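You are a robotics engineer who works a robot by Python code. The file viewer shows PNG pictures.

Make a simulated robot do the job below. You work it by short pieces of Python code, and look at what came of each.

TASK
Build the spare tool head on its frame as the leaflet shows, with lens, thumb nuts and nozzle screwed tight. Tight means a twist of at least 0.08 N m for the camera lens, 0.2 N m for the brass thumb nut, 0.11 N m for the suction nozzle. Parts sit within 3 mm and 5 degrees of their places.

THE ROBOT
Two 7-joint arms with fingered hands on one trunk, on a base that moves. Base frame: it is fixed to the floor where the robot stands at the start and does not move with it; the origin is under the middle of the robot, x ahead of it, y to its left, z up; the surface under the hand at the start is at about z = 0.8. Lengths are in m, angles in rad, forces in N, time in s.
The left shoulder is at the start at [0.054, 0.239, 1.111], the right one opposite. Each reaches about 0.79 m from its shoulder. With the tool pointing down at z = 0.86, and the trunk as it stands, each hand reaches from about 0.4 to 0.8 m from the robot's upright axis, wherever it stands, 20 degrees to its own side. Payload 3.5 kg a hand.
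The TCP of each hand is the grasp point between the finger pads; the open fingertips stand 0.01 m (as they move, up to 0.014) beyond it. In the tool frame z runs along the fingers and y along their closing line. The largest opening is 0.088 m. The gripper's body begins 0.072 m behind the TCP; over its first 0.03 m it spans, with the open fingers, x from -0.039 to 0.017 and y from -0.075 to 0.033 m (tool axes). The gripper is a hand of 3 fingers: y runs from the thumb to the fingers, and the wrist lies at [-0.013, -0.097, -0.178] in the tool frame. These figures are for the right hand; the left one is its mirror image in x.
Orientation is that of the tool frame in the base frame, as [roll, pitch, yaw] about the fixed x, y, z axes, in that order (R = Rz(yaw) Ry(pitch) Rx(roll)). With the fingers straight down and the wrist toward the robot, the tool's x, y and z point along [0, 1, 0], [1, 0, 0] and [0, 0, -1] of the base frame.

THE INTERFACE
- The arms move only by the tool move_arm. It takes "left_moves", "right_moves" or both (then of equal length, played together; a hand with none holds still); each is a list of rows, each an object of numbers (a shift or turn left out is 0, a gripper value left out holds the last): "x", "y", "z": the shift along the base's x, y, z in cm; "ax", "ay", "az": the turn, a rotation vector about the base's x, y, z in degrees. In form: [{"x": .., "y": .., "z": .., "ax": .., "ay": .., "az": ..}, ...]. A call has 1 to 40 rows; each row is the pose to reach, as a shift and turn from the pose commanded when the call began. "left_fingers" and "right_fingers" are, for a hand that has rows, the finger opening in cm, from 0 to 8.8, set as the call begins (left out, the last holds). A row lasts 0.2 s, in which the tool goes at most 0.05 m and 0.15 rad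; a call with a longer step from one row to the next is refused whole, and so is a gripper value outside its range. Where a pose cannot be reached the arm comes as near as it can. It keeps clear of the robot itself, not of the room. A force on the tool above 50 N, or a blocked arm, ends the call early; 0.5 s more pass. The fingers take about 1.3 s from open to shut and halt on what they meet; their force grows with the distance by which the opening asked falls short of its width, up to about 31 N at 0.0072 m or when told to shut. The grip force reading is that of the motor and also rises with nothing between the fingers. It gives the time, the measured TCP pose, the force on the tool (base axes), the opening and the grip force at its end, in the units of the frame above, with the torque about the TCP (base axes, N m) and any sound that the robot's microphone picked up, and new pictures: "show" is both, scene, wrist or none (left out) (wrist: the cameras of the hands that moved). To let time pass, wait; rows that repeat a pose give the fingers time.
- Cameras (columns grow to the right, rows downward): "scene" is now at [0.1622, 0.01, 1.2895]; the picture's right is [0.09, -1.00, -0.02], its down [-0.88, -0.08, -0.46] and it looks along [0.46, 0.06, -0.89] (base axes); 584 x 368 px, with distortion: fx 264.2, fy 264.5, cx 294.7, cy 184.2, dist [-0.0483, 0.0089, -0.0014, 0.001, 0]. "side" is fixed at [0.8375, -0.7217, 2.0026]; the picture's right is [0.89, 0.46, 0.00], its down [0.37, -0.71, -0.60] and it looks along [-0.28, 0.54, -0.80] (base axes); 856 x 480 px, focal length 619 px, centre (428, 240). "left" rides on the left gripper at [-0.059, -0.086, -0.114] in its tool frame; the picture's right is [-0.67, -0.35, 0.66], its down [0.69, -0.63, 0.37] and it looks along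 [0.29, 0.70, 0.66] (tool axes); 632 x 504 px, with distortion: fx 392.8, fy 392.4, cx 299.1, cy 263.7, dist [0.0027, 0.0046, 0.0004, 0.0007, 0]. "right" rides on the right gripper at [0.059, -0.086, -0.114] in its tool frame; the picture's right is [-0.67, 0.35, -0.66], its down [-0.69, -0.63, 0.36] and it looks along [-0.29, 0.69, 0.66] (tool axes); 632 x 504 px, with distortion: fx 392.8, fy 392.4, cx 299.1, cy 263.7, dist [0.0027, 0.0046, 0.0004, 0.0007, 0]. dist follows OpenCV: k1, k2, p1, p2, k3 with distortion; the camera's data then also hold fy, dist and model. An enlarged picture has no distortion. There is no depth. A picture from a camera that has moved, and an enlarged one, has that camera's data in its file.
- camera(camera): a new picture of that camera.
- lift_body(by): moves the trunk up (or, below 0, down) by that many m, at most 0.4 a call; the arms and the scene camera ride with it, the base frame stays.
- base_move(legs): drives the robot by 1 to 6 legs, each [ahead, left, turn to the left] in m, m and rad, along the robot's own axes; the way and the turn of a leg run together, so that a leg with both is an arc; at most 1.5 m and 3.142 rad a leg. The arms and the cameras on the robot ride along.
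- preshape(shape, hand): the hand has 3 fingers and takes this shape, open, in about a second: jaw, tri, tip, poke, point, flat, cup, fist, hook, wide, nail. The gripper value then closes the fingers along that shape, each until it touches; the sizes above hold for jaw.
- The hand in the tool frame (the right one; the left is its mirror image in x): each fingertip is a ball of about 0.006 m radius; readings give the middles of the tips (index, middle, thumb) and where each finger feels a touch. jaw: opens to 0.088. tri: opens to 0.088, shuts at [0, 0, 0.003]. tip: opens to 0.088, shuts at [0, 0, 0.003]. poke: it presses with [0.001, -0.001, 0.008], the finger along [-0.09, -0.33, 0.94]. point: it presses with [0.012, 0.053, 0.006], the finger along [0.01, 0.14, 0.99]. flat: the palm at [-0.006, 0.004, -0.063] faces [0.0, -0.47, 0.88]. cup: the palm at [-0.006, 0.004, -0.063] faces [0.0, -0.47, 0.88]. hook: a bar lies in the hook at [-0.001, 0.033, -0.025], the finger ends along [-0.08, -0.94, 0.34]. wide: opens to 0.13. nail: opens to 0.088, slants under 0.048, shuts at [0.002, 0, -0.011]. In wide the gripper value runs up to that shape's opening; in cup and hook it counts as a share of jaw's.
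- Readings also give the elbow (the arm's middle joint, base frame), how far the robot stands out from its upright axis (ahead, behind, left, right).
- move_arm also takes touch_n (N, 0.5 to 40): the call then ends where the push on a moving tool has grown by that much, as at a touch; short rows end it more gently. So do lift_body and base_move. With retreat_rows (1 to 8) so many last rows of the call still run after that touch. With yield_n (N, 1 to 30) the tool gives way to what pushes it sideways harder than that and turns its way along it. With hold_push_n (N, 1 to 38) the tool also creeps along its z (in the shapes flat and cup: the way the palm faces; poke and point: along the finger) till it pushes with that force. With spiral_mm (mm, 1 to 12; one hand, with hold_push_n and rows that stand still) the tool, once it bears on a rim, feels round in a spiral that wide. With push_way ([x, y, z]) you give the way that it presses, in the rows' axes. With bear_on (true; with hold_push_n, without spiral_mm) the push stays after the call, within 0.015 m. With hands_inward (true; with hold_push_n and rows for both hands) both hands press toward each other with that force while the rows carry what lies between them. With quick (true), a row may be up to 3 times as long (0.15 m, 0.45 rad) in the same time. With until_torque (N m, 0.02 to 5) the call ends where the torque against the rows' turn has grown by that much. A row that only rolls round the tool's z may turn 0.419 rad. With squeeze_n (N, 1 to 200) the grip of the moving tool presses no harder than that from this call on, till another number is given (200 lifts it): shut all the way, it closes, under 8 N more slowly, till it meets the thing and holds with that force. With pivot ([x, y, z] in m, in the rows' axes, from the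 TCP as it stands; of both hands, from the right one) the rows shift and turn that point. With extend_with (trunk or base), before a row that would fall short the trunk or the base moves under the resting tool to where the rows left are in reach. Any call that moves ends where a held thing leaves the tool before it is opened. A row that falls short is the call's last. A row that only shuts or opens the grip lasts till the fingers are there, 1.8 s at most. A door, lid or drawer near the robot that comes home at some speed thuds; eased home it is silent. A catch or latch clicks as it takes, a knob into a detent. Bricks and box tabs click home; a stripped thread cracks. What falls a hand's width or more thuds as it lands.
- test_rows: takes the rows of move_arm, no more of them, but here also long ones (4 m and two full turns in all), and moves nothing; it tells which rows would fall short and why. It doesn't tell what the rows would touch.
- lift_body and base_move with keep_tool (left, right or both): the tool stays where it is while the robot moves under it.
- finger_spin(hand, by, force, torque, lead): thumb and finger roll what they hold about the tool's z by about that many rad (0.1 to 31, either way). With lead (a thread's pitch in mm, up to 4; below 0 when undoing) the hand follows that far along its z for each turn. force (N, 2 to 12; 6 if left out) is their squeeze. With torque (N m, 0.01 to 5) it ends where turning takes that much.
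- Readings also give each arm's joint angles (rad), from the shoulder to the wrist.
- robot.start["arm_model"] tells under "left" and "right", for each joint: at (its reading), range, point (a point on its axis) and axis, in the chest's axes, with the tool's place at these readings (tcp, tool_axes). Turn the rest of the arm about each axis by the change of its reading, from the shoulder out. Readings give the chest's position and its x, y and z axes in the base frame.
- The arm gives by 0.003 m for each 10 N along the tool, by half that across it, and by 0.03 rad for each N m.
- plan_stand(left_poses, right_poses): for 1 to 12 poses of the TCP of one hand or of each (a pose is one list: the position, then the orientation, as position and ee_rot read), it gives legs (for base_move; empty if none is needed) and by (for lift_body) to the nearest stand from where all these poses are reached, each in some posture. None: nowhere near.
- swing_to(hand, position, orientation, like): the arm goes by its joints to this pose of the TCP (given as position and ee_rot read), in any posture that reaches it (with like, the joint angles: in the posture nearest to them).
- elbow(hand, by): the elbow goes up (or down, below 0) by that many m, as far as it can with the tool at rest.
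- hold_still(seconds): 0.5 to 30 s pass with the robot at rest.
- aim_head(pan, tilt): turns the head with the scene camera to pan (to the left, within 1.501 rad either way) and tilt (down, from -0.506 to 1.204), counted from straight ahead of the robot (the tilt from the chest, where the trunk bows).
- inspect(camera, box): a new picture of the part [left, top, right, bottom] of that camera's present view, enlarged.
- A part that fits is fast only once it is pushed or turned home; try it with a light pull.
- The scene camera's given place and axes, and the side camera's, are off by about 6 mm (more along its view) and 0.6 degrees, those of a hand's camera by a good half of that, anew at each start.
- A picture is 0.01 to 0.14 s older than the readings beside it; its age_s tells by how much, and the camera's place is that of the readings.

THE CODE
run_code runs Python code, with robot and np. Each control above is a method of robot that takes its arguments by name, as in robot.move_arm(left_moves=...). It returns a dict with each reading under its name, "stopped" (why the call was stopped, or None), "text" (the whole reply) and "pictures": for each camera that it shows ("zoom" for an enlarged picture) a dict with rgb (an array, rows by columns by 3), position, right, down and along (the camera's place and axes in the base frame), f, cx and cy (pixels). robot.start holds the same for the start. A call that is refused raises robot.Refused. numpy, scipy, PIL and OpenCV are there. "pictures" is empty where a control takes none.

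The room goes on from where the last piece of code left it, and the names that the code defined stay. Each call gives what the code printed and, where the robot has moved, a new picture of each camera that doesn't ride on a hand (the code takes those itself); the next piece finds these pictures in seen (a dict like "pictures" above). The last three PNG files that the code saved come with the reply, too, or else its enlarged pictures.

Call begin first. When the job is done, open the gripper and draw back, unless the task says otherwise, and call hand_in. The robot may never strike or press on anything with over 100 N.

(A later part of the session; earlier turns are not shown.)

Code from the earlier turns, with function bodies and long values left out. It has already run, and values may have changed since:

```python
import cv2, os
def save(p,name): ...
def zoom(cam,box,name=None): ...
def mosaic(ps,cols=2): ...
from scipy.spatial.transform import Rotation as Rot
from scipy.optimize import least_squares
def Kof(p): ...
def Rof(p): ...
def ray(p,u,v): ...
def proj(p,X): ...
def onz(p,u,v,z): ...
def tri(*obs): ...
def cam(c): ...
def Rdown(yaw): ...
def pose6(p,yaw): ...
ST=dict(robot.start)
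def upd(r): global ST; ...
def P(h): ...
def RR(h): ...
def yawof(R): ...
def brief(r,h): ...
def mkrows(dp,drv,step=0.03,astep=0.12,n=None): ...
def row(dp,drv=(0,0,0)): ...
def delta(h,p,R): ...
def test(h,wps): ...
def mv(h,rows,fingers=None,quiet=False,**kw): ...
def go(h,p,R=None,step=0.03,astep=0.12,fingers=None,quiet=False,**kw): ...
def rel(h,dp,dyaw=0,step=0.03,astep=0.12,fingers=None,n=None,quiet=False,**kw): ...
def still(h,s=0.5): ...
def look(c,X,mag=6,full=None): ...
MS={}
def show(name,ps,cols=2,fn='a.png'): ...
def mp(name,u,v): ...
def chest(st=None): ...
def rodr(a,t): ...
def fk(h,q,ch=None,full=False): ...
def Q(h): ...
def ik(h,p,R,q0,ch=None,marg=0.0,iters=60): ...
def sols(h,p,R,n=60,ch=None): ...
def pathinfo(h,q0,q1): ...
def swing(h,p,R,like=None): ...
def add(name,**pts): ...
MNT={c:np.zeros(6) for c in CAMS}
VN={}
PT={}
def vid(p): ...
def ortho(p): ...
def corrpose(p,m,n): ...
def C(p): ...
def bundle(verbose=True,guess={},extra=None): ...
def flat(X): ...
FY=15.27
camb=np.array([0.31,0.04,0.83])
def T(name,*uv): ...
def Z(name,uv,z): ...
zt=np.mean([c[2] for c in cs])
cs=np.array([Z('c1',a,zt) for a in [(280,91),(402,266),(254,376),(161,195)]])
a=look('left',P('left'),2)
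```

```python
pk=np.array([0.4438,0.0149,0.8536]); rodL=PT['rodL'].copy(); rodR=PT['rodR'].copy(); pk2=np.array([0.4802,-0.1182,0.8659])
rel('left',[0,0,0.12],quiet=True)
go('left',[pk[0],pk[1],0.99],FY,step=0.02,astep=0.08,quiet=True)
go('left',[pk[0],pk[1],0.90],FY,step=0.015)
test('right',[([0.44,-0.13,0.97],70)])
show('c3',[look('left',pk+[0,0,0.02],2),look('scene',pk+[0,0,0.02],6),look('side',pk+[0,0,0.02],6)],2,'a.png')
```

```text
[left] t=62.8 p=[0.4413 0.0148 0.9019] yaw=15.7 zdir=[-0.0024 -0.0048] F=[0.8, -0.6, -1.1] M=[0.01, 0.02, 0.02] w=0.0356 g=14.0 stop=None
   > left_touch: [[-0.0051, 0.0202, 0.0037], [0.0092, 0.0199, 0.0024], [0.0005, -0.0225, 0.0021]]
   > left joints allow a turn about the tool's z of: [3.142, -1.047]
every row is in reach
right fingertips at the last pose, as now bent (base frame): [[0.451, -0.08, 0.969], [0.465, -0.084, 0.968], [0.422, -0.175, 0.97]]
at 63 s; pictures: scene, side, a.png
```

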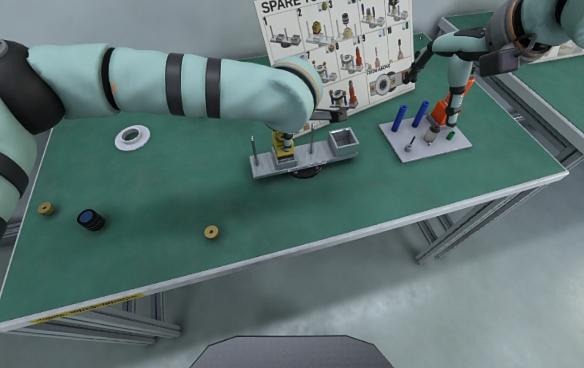

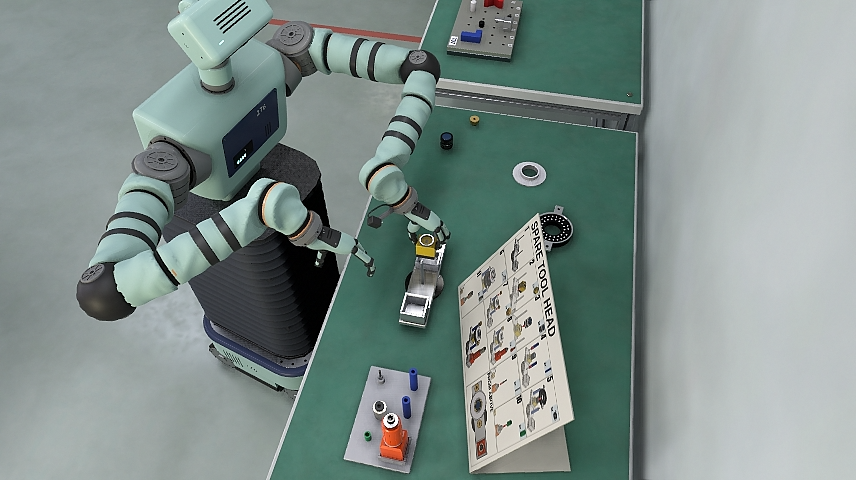

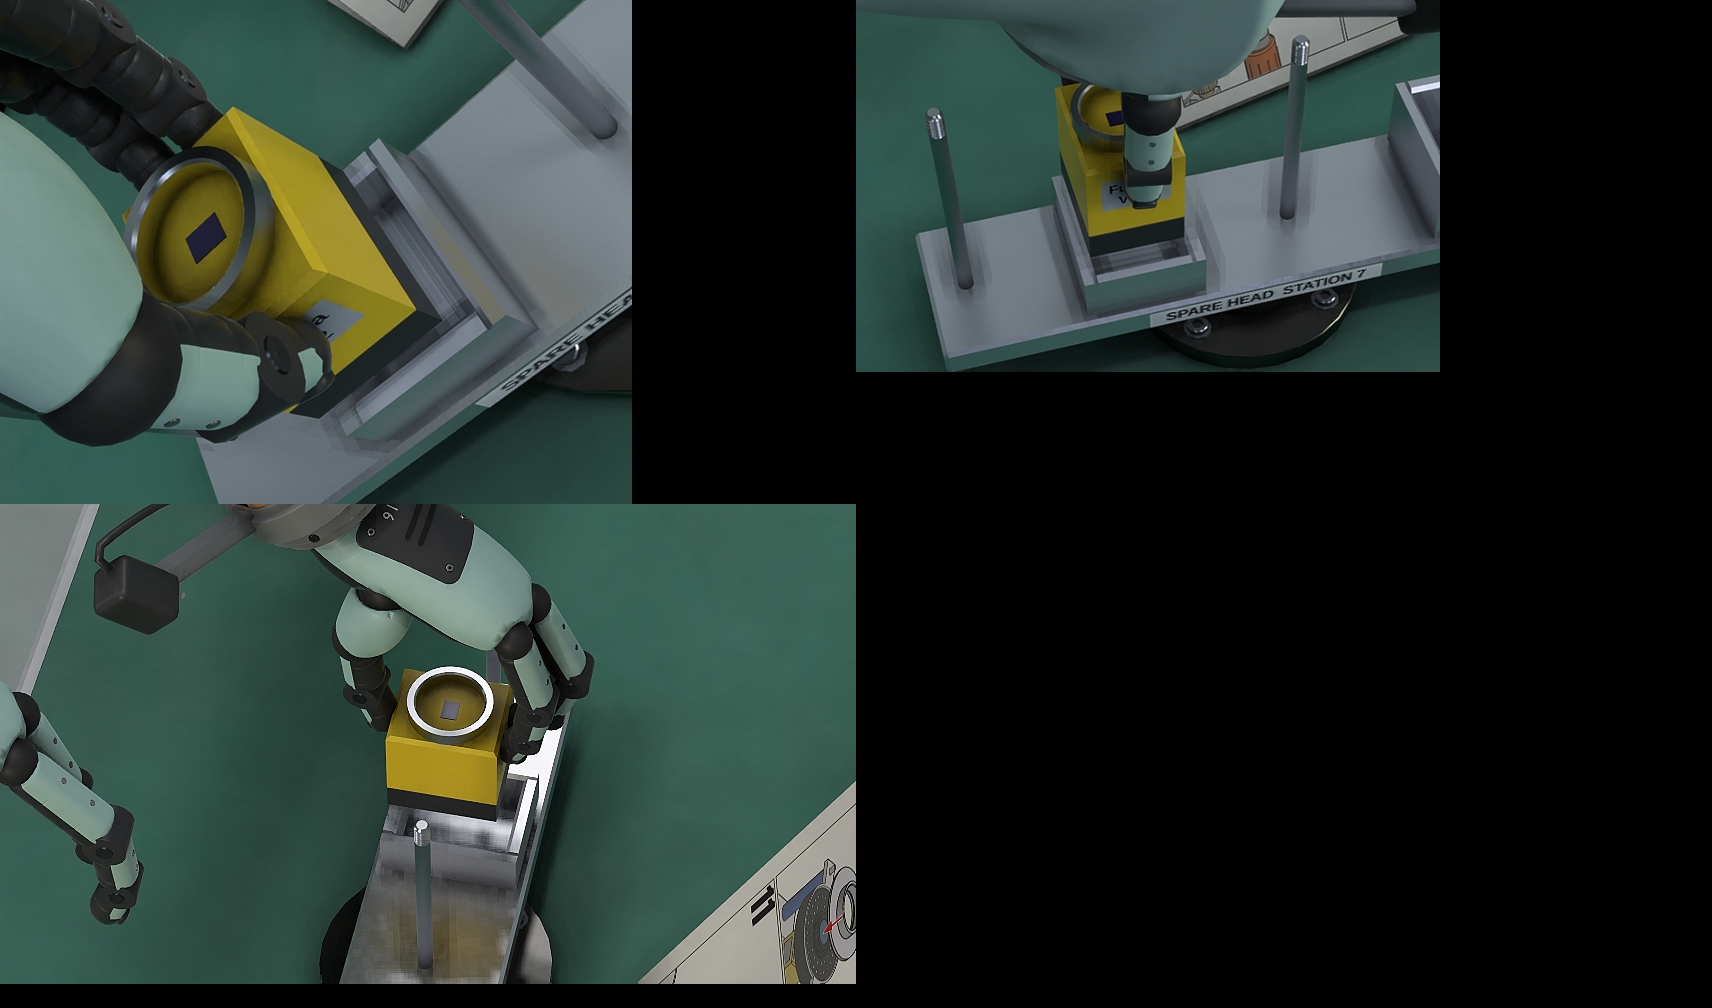

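```python
def reg(name,**pts):
    by={}
    for k,(u,v) in pts.items():
        p,a,b=mp(name,u,v); by.setdefault(vid(p),[]).append((PT[k],p,a,b))
    for v,obs in by.items():
        p=obs[0][1]
        if p['cam']=='side':
            print('side resid',[ (proj(C(pp),X)[0]-[a,b]).round(1) for X,pp,a,b in obs]); continue
        def res(n):
            o,R=corrpose(p,MNT[p['cam']],n); r=[]
            for X,pp,a,b in obs:
                d=ortho(pp).T@ray(pp,a,b)[1]; c=R.T@(X-o); r+=list((c[:2]/c[2]-d[:2]/d[2])*pp['f']/1.2)
            return np.r_[r,n/np.array([.0008]*3+[.003]*3)]
        s=least_squares(res,np.zeros(6),x_scale=.001); VN[v]=s.x
        print('reg',p['cam'],(s.x*1000).round(1),'res px',(s.fun[:-6]*1.2).round(1))
ea=np.array([np.cos(np.radians(FY)),np.sin(np.radians(FY)),0]); el=np.array([-ea[1],ea[0],0]); ez=np.array([0,0,1.])
def loc(X,o): return (np.array([ea,el,ez])@(np.array(X)-o)*1000).round(2)
reg('c3',BR=(380,141),FR=(533,325)); reg('c3',rodL=(935,113),rodR=(1301,39),FL=(1087,286),FR=(1206,261),BL=(1053,178)); reg('c3',rodR=(422,825))
a=T('c3',(436,320),(1184,236),(388,803)); b=T('c3',(318,418),(1091,255)); c=T('c3',(345,172),(496,821))
s=T('c3',(206,238),(1116,119),(450,711))
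for x in(a,b,c,s): print(loc(x,pk))
```

```text
reg left [ 3.9  3.7 -1.2  1.1  3.8 -7.2] res px [ 9.3  1.5 -8.7 -1.5]
reg scene [-0.   0.   0.1  0.3 -0.7 -0.6] res px [-0.6 -0.4  0.2  1.1 -0.5  0.3  1.1 -1.2 -0.1  0.2]
side resid [array([-0.2, -0.3])]
[ 0.4247 -0.0047  0.8686] [2.6 1.5 1.2]
[0.4165 0.0278 0.8681] [1.4 1.4]
[0.4645 0.006  0.8688] [0.8 0.8]
[0.4404 0.0166 0.9102] [1.5 1.  1. ]
[-23.57 -13.86  14.97]
[-22.95  19.63  14.52]
[ 17.67 -14.01  15.15]
[-2.79  2.52 56.55]
at 63 s; pictures: none, as the robot has not moved
```

```python
def ov(p,polys=(),pts=(),col=(255,0,0)):
    q=C(p); im=p.get('draw',p['rgb']).copy()
    for pl in polys:
        uv=proj(q,pl); cv2.polylines(im,[np.round(uv*16).astype(np.int32)],False,col,1,cv2.LINE_AA,4)
    for X in pts:
        u,v=np.round(proj(q,X)[0]).astype(int); cv2.drawMarker(im,(int(u),int(v)),col,cv2.MARKER_CROSS,11,1)
    r=dict(p); r['draw']=im; return r
def circ(c,r,n=48,R=None):
    t=np.linspace(0,2*np.pi,n+1); x=np.c_[r*np.cos(t),r*np.sin(t),0*t]
    return np.array(c)+(x if R is None else R.apply(x))
def rect(c,a,b,yaw=None):
    y=np.radians(FY if yaw is None else yaw); e1=np.array([np.cos(y),np.sin(y),0]); e2=np.array([-e1[1],e1[0],0])
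    return np.array([np.array(c)+e1*a/2*i+e2*b/2*j for i,j in[(1,1),(1,-1),(-1,-1),(-1,1),(1,1)]])
reg('c3',BR=(380,141))
a=T('c3',(436,320),(1184,236),(388,803)); b=T('c3',(318,418),(1091,255)); c=T('c3',(345,172),(496,821))
s=T('c3',(206,238),(1116,119),(450,711))
for x in(a,b,c,s): print(loc(x,pk))
show('tmp',[ov(MS['c3'][0][0],[rect(pk,.05275,.0445)])],1,'a.png')
```

```text
reg left [ 0.6  0.5  0.6  0.2 -0.7  0.3] res px [-0.5 -0.3]
[ 0.4241 -0.0052  0.8678] [0.5 0.4 0.2]
[0.4149 0.0268 0.8681] [0.2 0.2]
[0.464  0.0058 0.8672] [0.3 0.3]
[0.4401 0.0166 0.9093] [0.5 0.6 0.5]
[-24.32 -14.25  14.19]
[-24.76  19.1   14.51]
[ 17.11 -14.14  13.57]
[-3.16  2.59 55.67]
at 63 s; pictures: a.png
```

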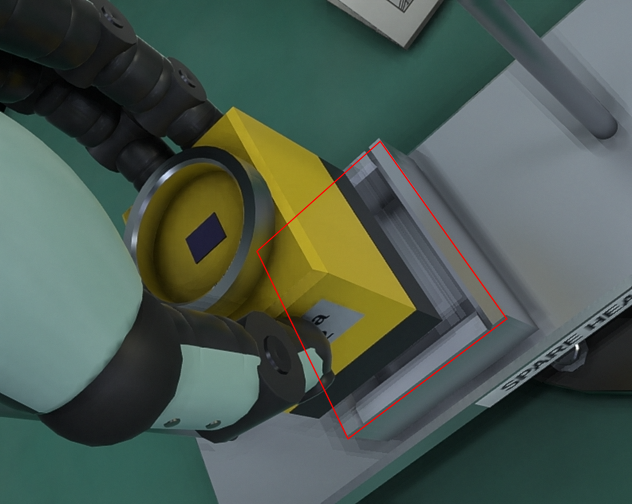

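```python
rel('left',0.0037*ea-0.0025*el-0.008*ez,-0.4,step=0.004)
r=rel('left',[0,0,-0.032],step=0.003,touch_n=5)
still('left')
show('c4',[look('left',pk+[0,0,0.01],2),look('scene',pk+[0,0,0.02],6)],2,'a.png')
```

```text
[left] t=63.9 p=[0.4459 0.0134 0.8944] yaw=15.1 zdir=[ 0.0045 -0.0029] F=[-0.5, 0.1, -1.1] M=[-0.01, -0.02, -0.01] w=0.0356 g=14.1 stop=None
   > left_touch: [[-0.0061, 0.0194, 0.0042], [0.009, 0.0193, 0.0024], [0.0, -0.0214, 0.002]]
   > left joints allow a turn about the tool's z of: [2.967, -1.047]
[left] t=66.4 p=[0.4458 0.0143 0.8708] yaw=15.1 zdir=[ 0.0045 -0.0029] F=[-1.0, -0.7, 0.2] M=[-0.02, -0.03, 0.0] w=0.0349 g=13.3 stop=stopped in row 10 (left hand): the force on the tool changed by as much as was asked; the commanded pose now lies on the row's line, as far along as the tool got
   > left_touch: [[-0.0054, 0.0198, 0.0034], [0.0097, 0.0195, 0.0036], [0.0003, -0.0233, 0.0018]]
   > left joints allow a turn about the tool's z of: [2.967, -1.047]
   > stopped in row 10 (left hand): the force on the tool changed by as much as was asked; the commanded pose now lies on the row's line, as far along as the tool got
[left] t=67.0 p=[0.4458 0.0142 0.8708] yaw=15.1 zdir=[ 0.0045 -0.0029] F=[-0.3, 0.4, 1.1] M=[0.0, 0.02, -0.01] w=0.0349 g=14.1 stop=None
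   > left_mean force: [-0.46, 0.35, 0.93]
   > left_touch: [[-0.005, 0.0189, 0.0038], [0.0095, 0.0189, 0.0032], [0.0005, -0.0233, 0.0015]]
   > right_mean force: [0.13, 0.0, 0.33]
at 67 s; pictures: scene, side, a.png
```

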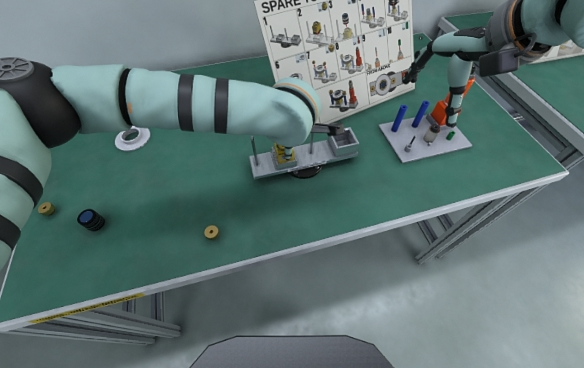

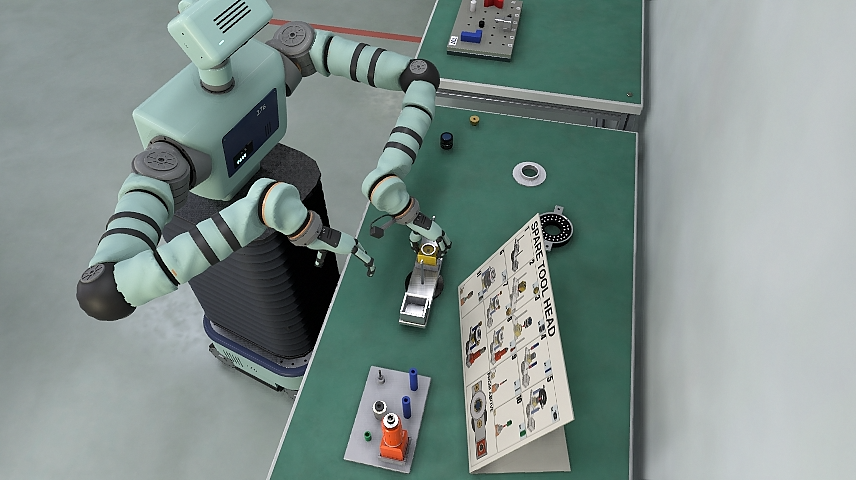

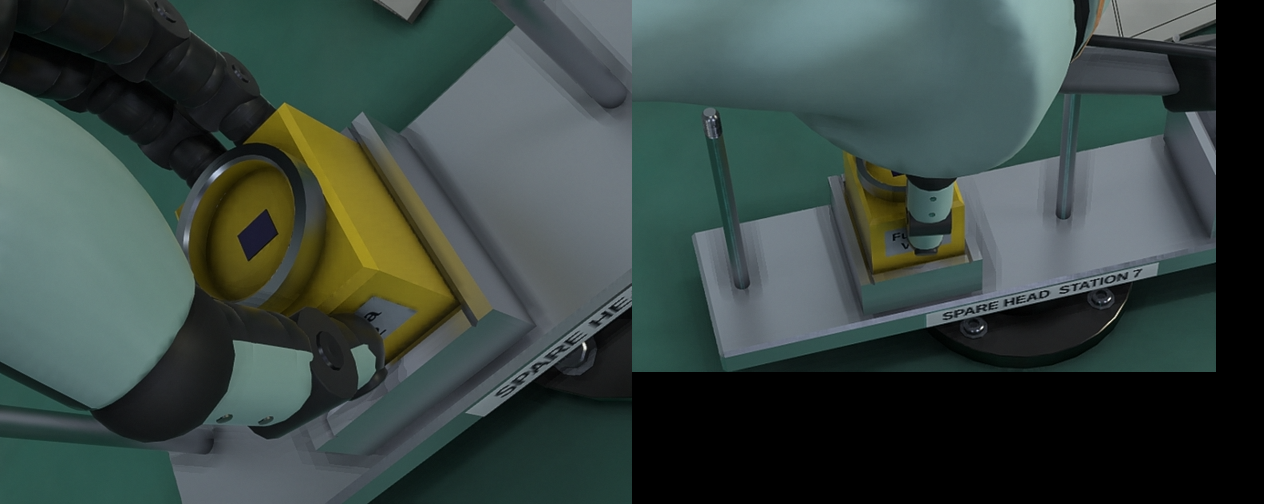

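```python
r=rel('left',[0,0,0],n=6,hold_push_n=5)
rel('left',[0,0,0],n=3,fingers=6.0)
rel('left',[0,0,0.04],step=0.01)
a=look('left',pk+[0,0,0.02],2)
go('left',[0.43,0.03,0.98],FY,quiet=True)
go('left',[0.33,0.33,0.98],10,quiet=True)
lens=np.array([0.292,0.425,0.83])
show('c5',[a,look('scene',pk+[0,0,0.02],6),look('side',pk+[0,0,0.02],6),look('scene',lens,6)],2,'a.png')
```

```text
[left] t=68.3 p=[0.4458 0.0143 0.8705] yaw=15.1 zdir=[ 0.0064 -0.0024] F=[-0.6, 0.2, 3.8] M=[0.0, 0.04, 0.06] w=0.0349 g=14.0 stop=None
   > left_mean force: [-0.59, 0.11, 3.16]
   > left_touch: [[-0.0047, 0.0196, 0.0021], [0.0098, 0.019, 0.0026], [0.0002, -0.0226, 0.0019]]
   > right_mean force: [0.06, -0.23, -0.21]
   > left joints allow a turn about the tool's z of: [2.967, -1.047]
[left] t=70.5 p=[0.446  0.0144 0.8703] yaw=15.1 zdir=[ 0.0045 -0.0029] F=[0.1, -0.3, 0.0] M=[0.01, 0.03, -0.02] w=0.06 g=0.1 stop=None
   > left_mean force: [-0.04, -0.01, 0.08]
   > right_mean force: [0.36, 0.16, -0.16]
   > left joints allow a turn about the tool's z of: [2.967, -1.047]
[left] t=71.8 p=[0.4458 0.0128 0.9074] yaw=15.1 zdir=[ 0.0064 -0.0024] F=[-0.9, 0.2, 0.9] M=[-0.01, -0.01, 0.0] w=0.06 g=0.1 stop=None
   > left joints allow a turn about the tool's z of: [2.967, -1.047]
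at 76 s; pictures: scene, side, a.png
```

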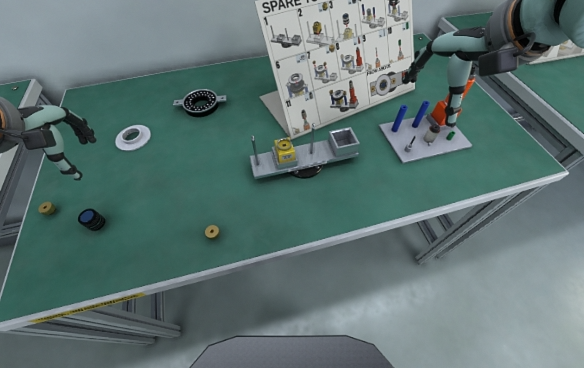

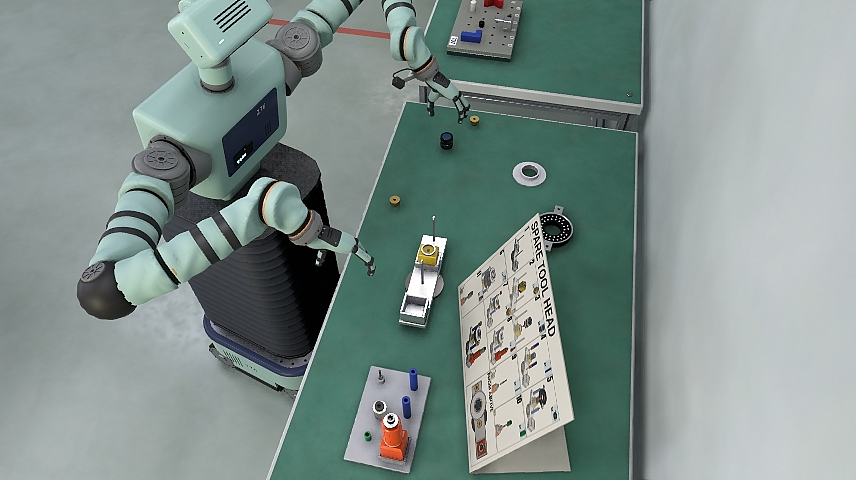

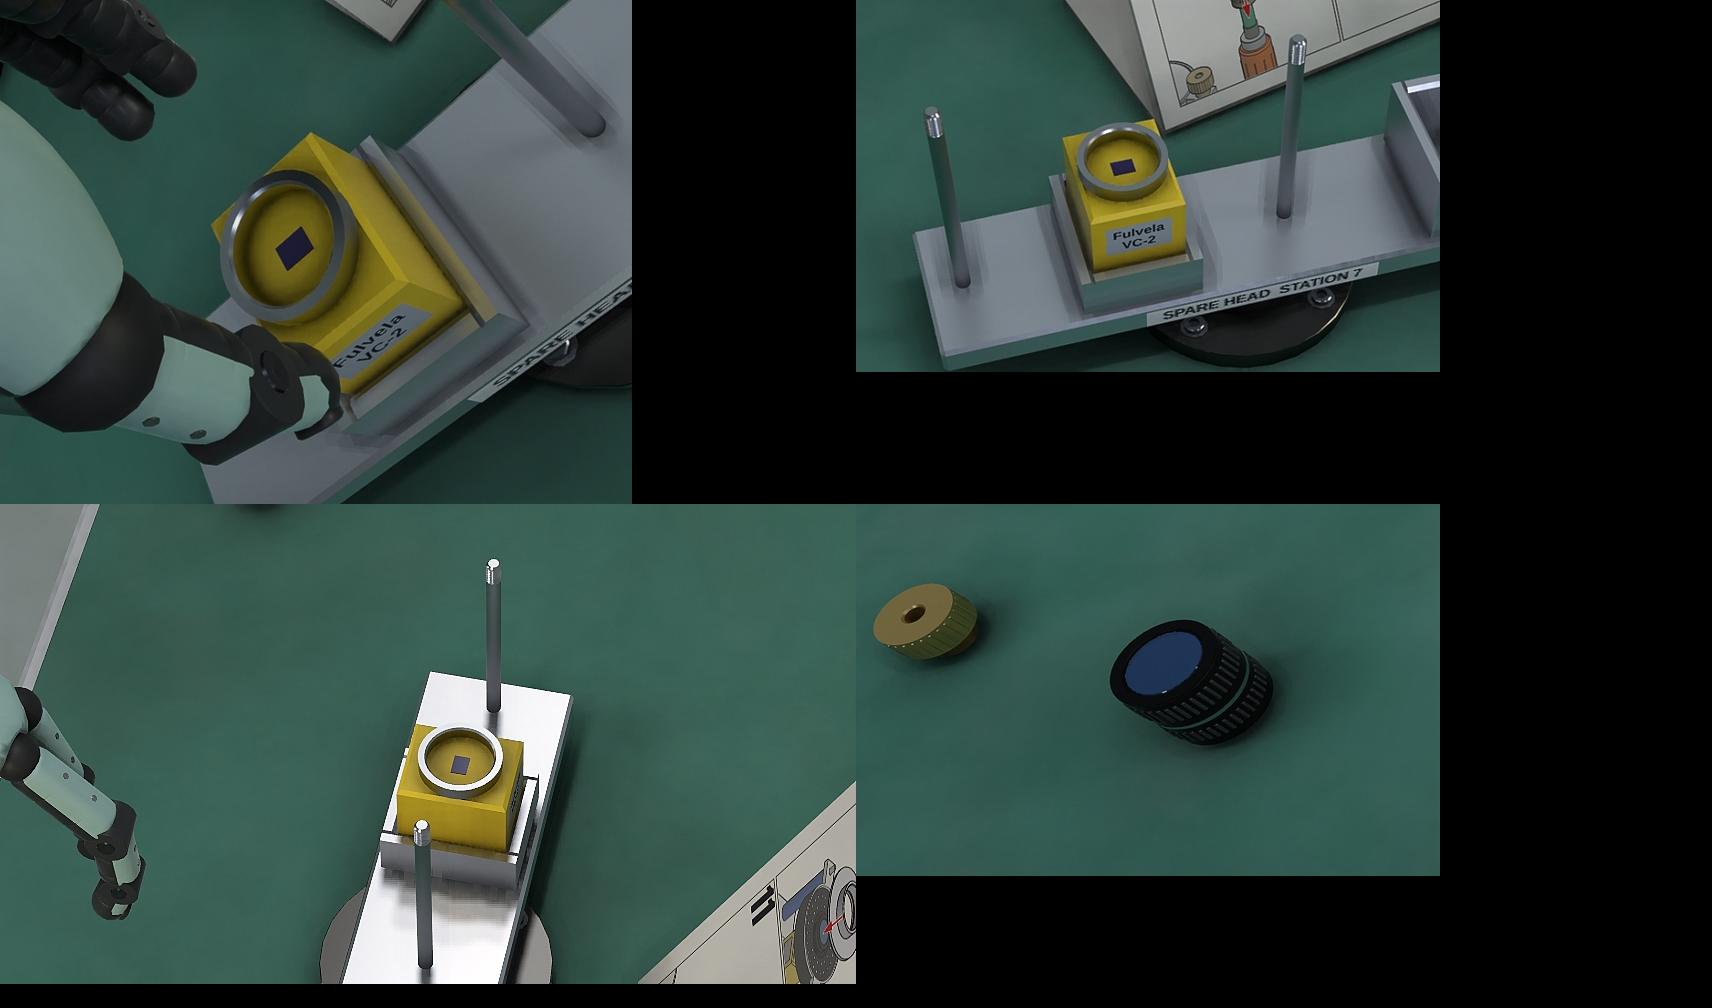

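```python
reg('c5',BR=(370,135)); reg('c5',rodL=(932,112),rodR=(1298,38),FL=(1083,285),FR=(1203,260),BL=(1049,177)); reg('c5',rodR=(422,825),rodL=(494,564))
s=T('c5',(294,248),(1123,167),(460,765)); mount=T('c5',(283,239),(1122,158),(460,758)); print(loc(s,pk),loc(mount,pk))
print('plate',T('c5',(591,124),(1284,213),(425,963)))
print(Z('c5',(1164,663),0.845),Z('c5',(914,614),0.822))
for sh in('tri','tip'):
    r=upd(robot.preshape(shape=sh,hand='left')); print(sh,r['left_fingertips'])
go('left',[0.292,0.42,0.91],15,fingers=5.5); print(ST['left_fingertips'])
show('l1',[look('left',lens,3),look('scene',lens,6),look('side',lens,6),look('left',lens,1)],2,'a.png')
```

```text
reg left [-0.5  0.1 -0.2  0.1  0.5 -0. ] res px [0.1 0.3]
reg scene [ 0.2 -0.  -0.   0.3 -0.5 -1. ] res px [-0.4 -0.6 -0.2  1.3 -0.   0.2  0.4 -1.2  0.2  0.3]
side resid [array([-0.2, -0.3]), array([-1.3, -0.4])]
[0.4443 0.0147 0.8802] [0.1 0.  0. ]
[0.4447 0.0146 0.8847] [0.5 0.4 0.3]
[ 0.48 -0.31 26.59] [ 0.82 -0.53 31.07]
[ 0.4603 -0.0449  0.8366] [0.3 0.1 0.2]
plate [ 0.4603 -0.0449  0.8366]
[0.2944 0.4012 0.845 ] [0.3267 0.5245 0.822 ]
tri [[-0.0071, 0.0477, 0.0024], [0.0072, 0.0483, 0.004], [0.0004, -0.0498, 0.0007]]
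tip [[-0.0016, 0.049, 0.002], [0.0077, -0.0019, -0.0358], [0.0004, -0.0498, 0.0007]]
[left] t=80.1 p=[0.295  0.4189 0.9108] yaw=15.1 zdir=[-0.0066 -0.0008] F=[-0.5, -0.2, -0.6] M=[-0.01, -0.02, 0.01] w=0.0561 g=0.2 stop=None
   > left joints allow a turn about the tool's z of: [0.349, -1.047]
[[-0.0003, 0.0334, 0.0033], [0.0066, -0.0026, -0.0404], [-0.0002, -0.0338, 0.0033]]
at 80 s; pictures: scene, side, a.png
```

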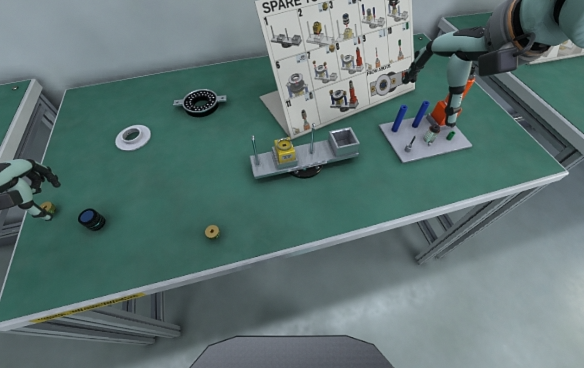

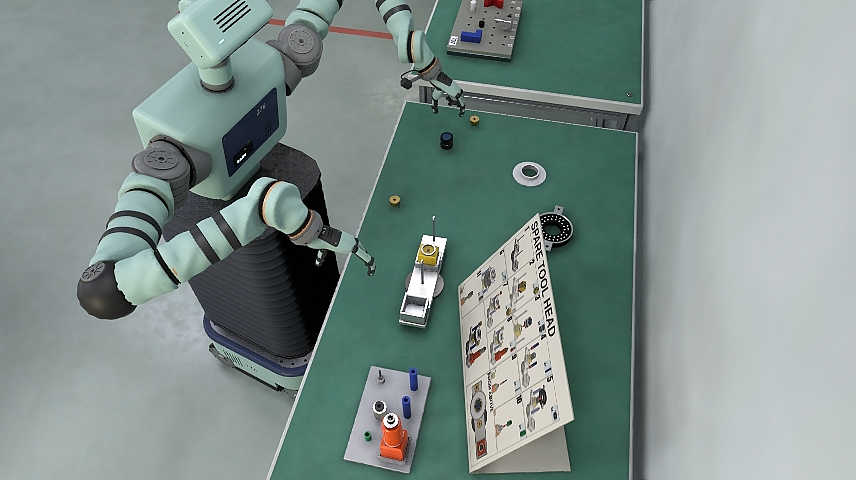

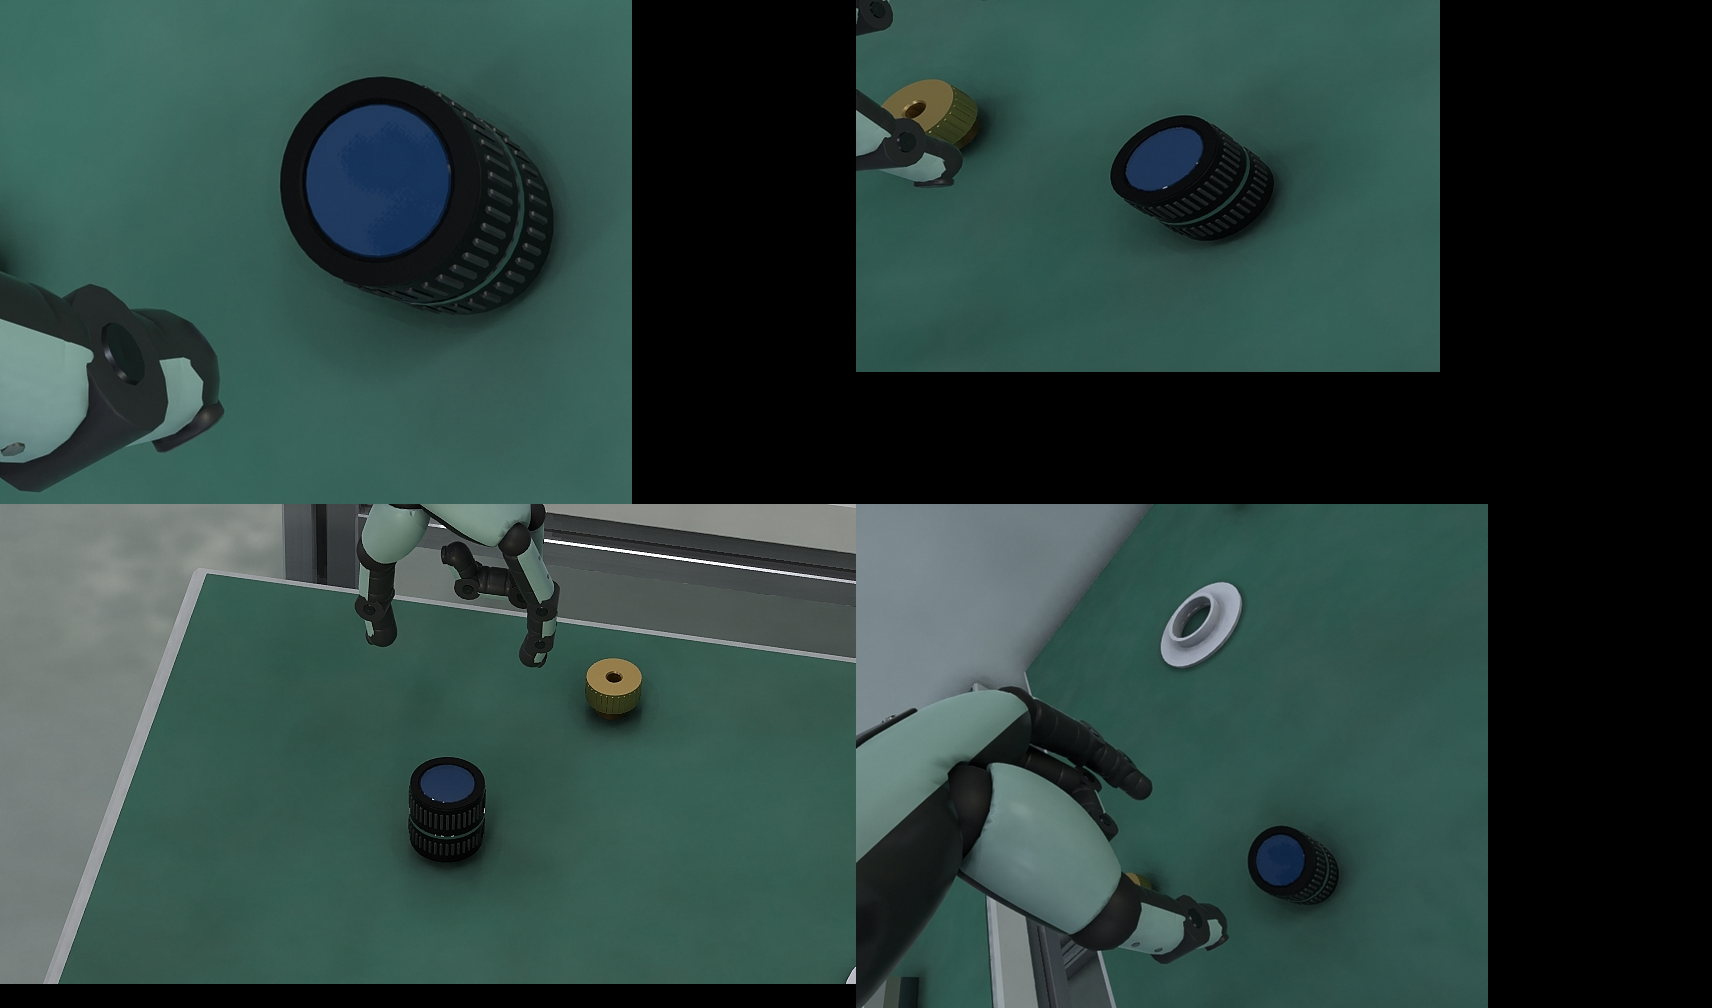

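```python
lens=T('l1',(378,180),(1164,159),(447,783)); T('l1',(378,180),(447,783)); T('l1',(378,180),(1164,159))
nut2=T('l1',(915,109),(614,677))
lens=Z('l1',(378,180),lens[2]); print(lens)
show('tmp',[ov(p,[circ(lens,.017),circ(lens-[0,0,.034],.017),circ(nut2,.013),circ(nut2-[0,0,.012],.013),circ(nut2-[0,0,.02],.007)]) for p in MS['l1'][0][:3]],2,'a.png')
```

```text
[0.2967 0.4059 0.84  ] [0.9 0.8 1. ]
[0.2971 0.4054 0.8407] [0.8 0.8]
[0.2956 0.4043 0.8417] [0.5 0.5]
[0.3266 0.526  0.821 ] [0.3 0.3]
[0.2968 0.4049 0.84  ]
at 80 s; pictures: a.png
```

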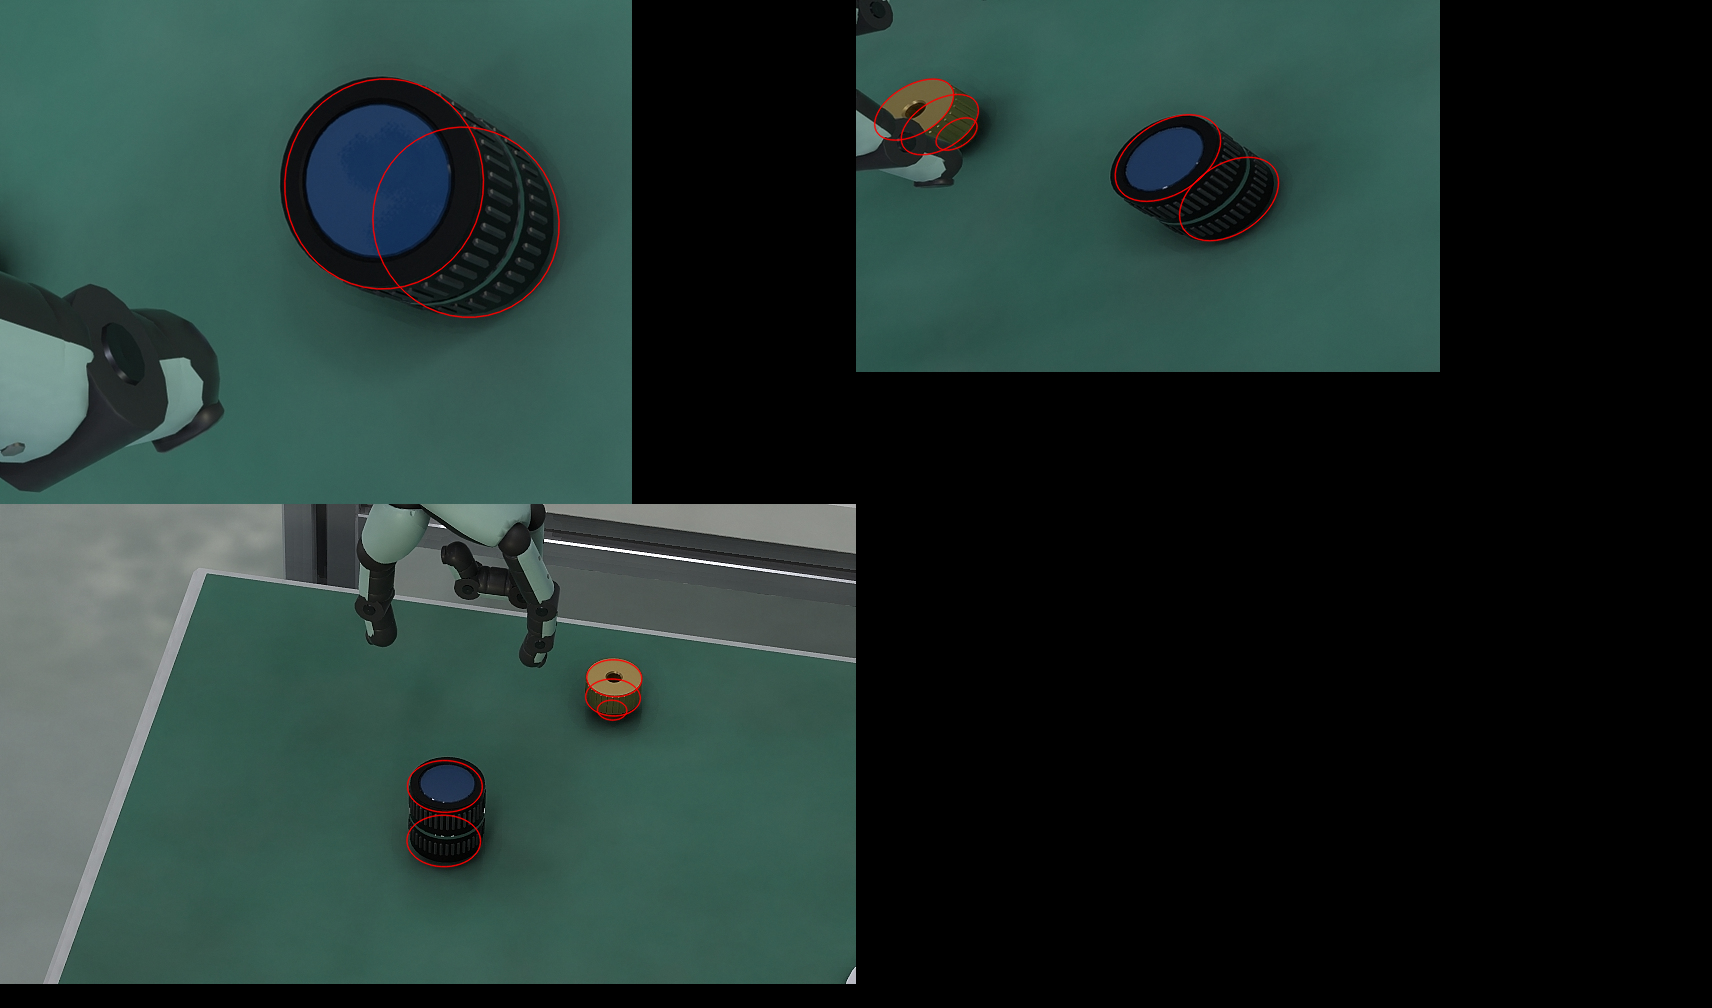

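```python
upd(robot.preshape(shape='tri',hand='left'))
go('left',[0.2968,0.4052,0.865],15,fingers=5.2)
go('left',[0.2968,0.4052,0.833],15,step=0.01,touch_n=4)
a=look('left',P('left'),3)
rel('left',[0,0,0],fingers=0,squeeze_n=12,n=2); print(ST['left_fingertips'])
rel('left',[0,0,0.03],step=0.008)
show('l2',[a,look('left',P('left'),3)],2,'a.png')
test('left',[([0.3,0.40,1.0],15),([mount[0],mount[1],1.0],40),([mount[0],mount[1],0.92],40),([mount[0],mount[1],0.92],-30),([mount[0],mount[1],0.92],-110)])
```

```text
[left] t=82.0 p=[0.2936 0.4051 0.864 ] yaw=15.0 zdir=[ 0.0026 -0.0035] F=[0.0, -0.5, 0.7] M=[-0.01, 0.03, -0.04] w=0.0558 g=4.5 stop=None
   > left joints allow a turn about the tool's z of: [0.349, -0.873]
[left] t=83.8 p=[0.2984 0.4056 0.8329] yaw=14.7 zdir=[-0.0002  0.0031] F=[0.3, 0.5, -0.2] M=[0.0, 0.05, 0.04] w=0.053 g=0.0 stop=None
   > left joints allow a turn about the tool's z of: [0.349, -0.873]
[left] t=85.6 p=[0.2986 0.4057 0.8328] yaw=14.7 zdir=[-0.0002  0.0031] F=[0.9, 0.2, 1.2] M=[0.03, -0.05, 0.02] w=0.026 g=11.3 stop=None
   > left_mean force: [0.04, 0.01, 0.02]
   > left_touch: [[-0.0062, 0.0152, 0.0032], [0.0046, 0.0133, 0.0032], [-0.0002, -0.0173, 0.0032]]
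   > right_mean force: [0.12, 0.04, -0.06]
   > left joints allow a turn about the tool's z of: [0.349, -0.873]
[[-0.0063, 0.0189, 0.0032], [0.0063, 0.0177, 0.0035], [-0.0001, -0.0209, 0.0026]]
[left] t=86.8 p=[0.2972 0.4061 0.8629] yaw=14.7 zdir=[-0.0002  0.0031] F=[-0.7, 0.2, -0.5] M=[0.0, -0.02, 0.02] w=0.0257 g=12.0 stop=None
   > left_touch: [[-0.0063, 0.0151, 0.003], [0.0058, 0.0139, 0.0027], [0.0008, -0.0185, 0.0031]]
   > left joints allow a turn about the tool's z of: [0.349, -0.873]
every row is in reach
left fingertips at the last pose, as now bent (base frame): [[0.432, 0.0, 0.917], [0.445, -0.005, 0.917], [0.452, 0.035, 0.916]]
at 87 s; pictures: scene, side, a.png
```

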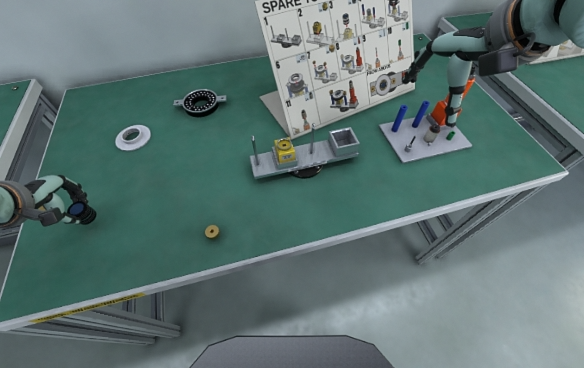

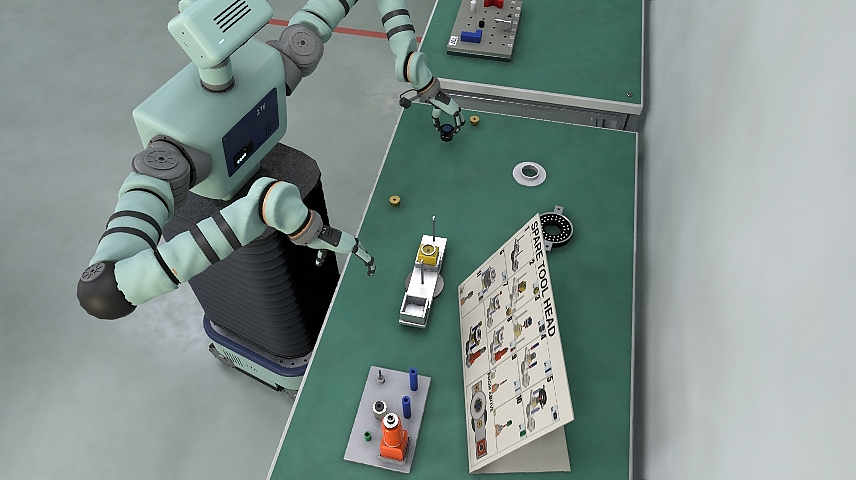

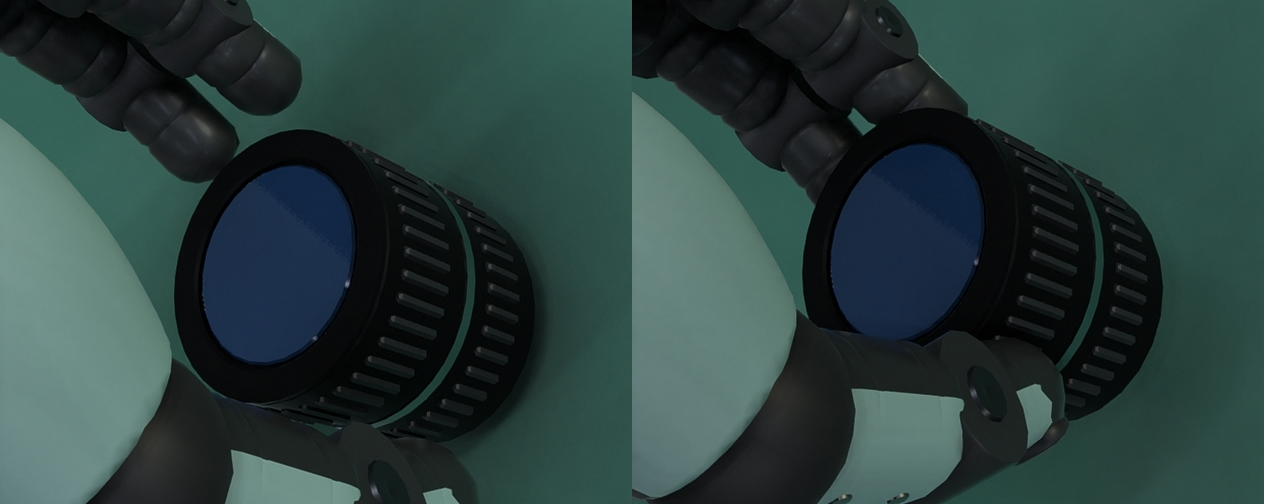

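```python
EST={}
def est(h):
    if h not in EST: EST[h]=[P(h),RR(h),1]
    return EST[h]
def delta(h,p,R):
    p0,R0,_=est(h)
    if R is None: R=R0
    if not isinstance(R,Rot): R=Rdown(R)
    return (np.array(p,float)-p0 if p is not None else np.zeros(3)),(R*R0.inv()).as_rotvec()
def mv(h,rows,fingers=None,quiet=False,**kw):
    a={h+'_moves':rows}
    if fingers is not None: a[h+'_fingers']=fingers
    p0,R0,n=est(h)
    r=upd(robot.move_arm(**a,**kw))
    l=rows[-1]; dp=np.array([l['x'],l['y'],l['z']])/100; dR=Rot.from_rotvec(np.radians([l['ax'],l['ay'],l['az']]))
    p1=p0+dp; R1=dR*R0
    if 'pivot' in kw: pv=np.array(kw['pivot']); p1=p1+pv-dR.apply(pv)
    e=P(h)-p1; er=(RR(h)*R1.inv()).as_rotvec()
    if r['stopped'] or 'out of reach' in r['text'] or np.abs(e).max()>0.004 or np.abs(er).max()>0.02 or 'yield_n' in kw or 'spiral_mm' in kw:
        EST[h]=[P(h),RR(h),1]
    else:
        if np.linalg.norm(dp)>0.002 or dR.magnitude()>0.01:
            n=min(n+1,5); p1=p1+e/n; R1=Rot.from_rotvec(er/n)*R1
        if 'hold_push_n' in kw: p1[2]=P(h)[2]
        EST[h]=[p1,R1,n]
    if not quiet or r['stopped'] or 'out of reach' in r['text']: brief(r,h)
    return r
_brief=brief
def brief(r,h):
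    r2=dict(r); o='right' if h=='left' else 'left'
    r2['text']='\n'.join(l for l in r['text'].split('\n') if not l.startswith(o+'_mean') and not l.startswith('stopped in row') and 'joints allow' not in l)
    _brief(r2,h)
rel('left',[0,0,0.13],quiet=True)
go('left',[mount[0],mount[1],0.99],35,step=0.025,astep=0.08,quiet=True)
go('left',[mount[0],mount[1],0.925],35,step=0.015)
go('right',[0.45,-0.13,0.93],85,quiet=True) if False else None
tg=mount+[0,0,0.02]
show('l3',[look('left',tg,2.5),look('scene',tg,6),look('side',tg,6)],2,'a.png')
```

```text
[left] t=94.6 p=[0.4445 0.0158 0.926 ] yaw=35.2 zdir=[0.0034 0.0049] F=[-0.3, 0.2, -0.8] M=[0.01, 0.0, 0.01] w=0.0262 g=11.9 stop=None
   > left_touch: [[-0.0057, 0.0149, 0.0031], [0.0056, 0.0141, 0.0032], [-0.0012, -0.0167, 0.0027]]
at 95 s; pictures: scene, side, a.png
```

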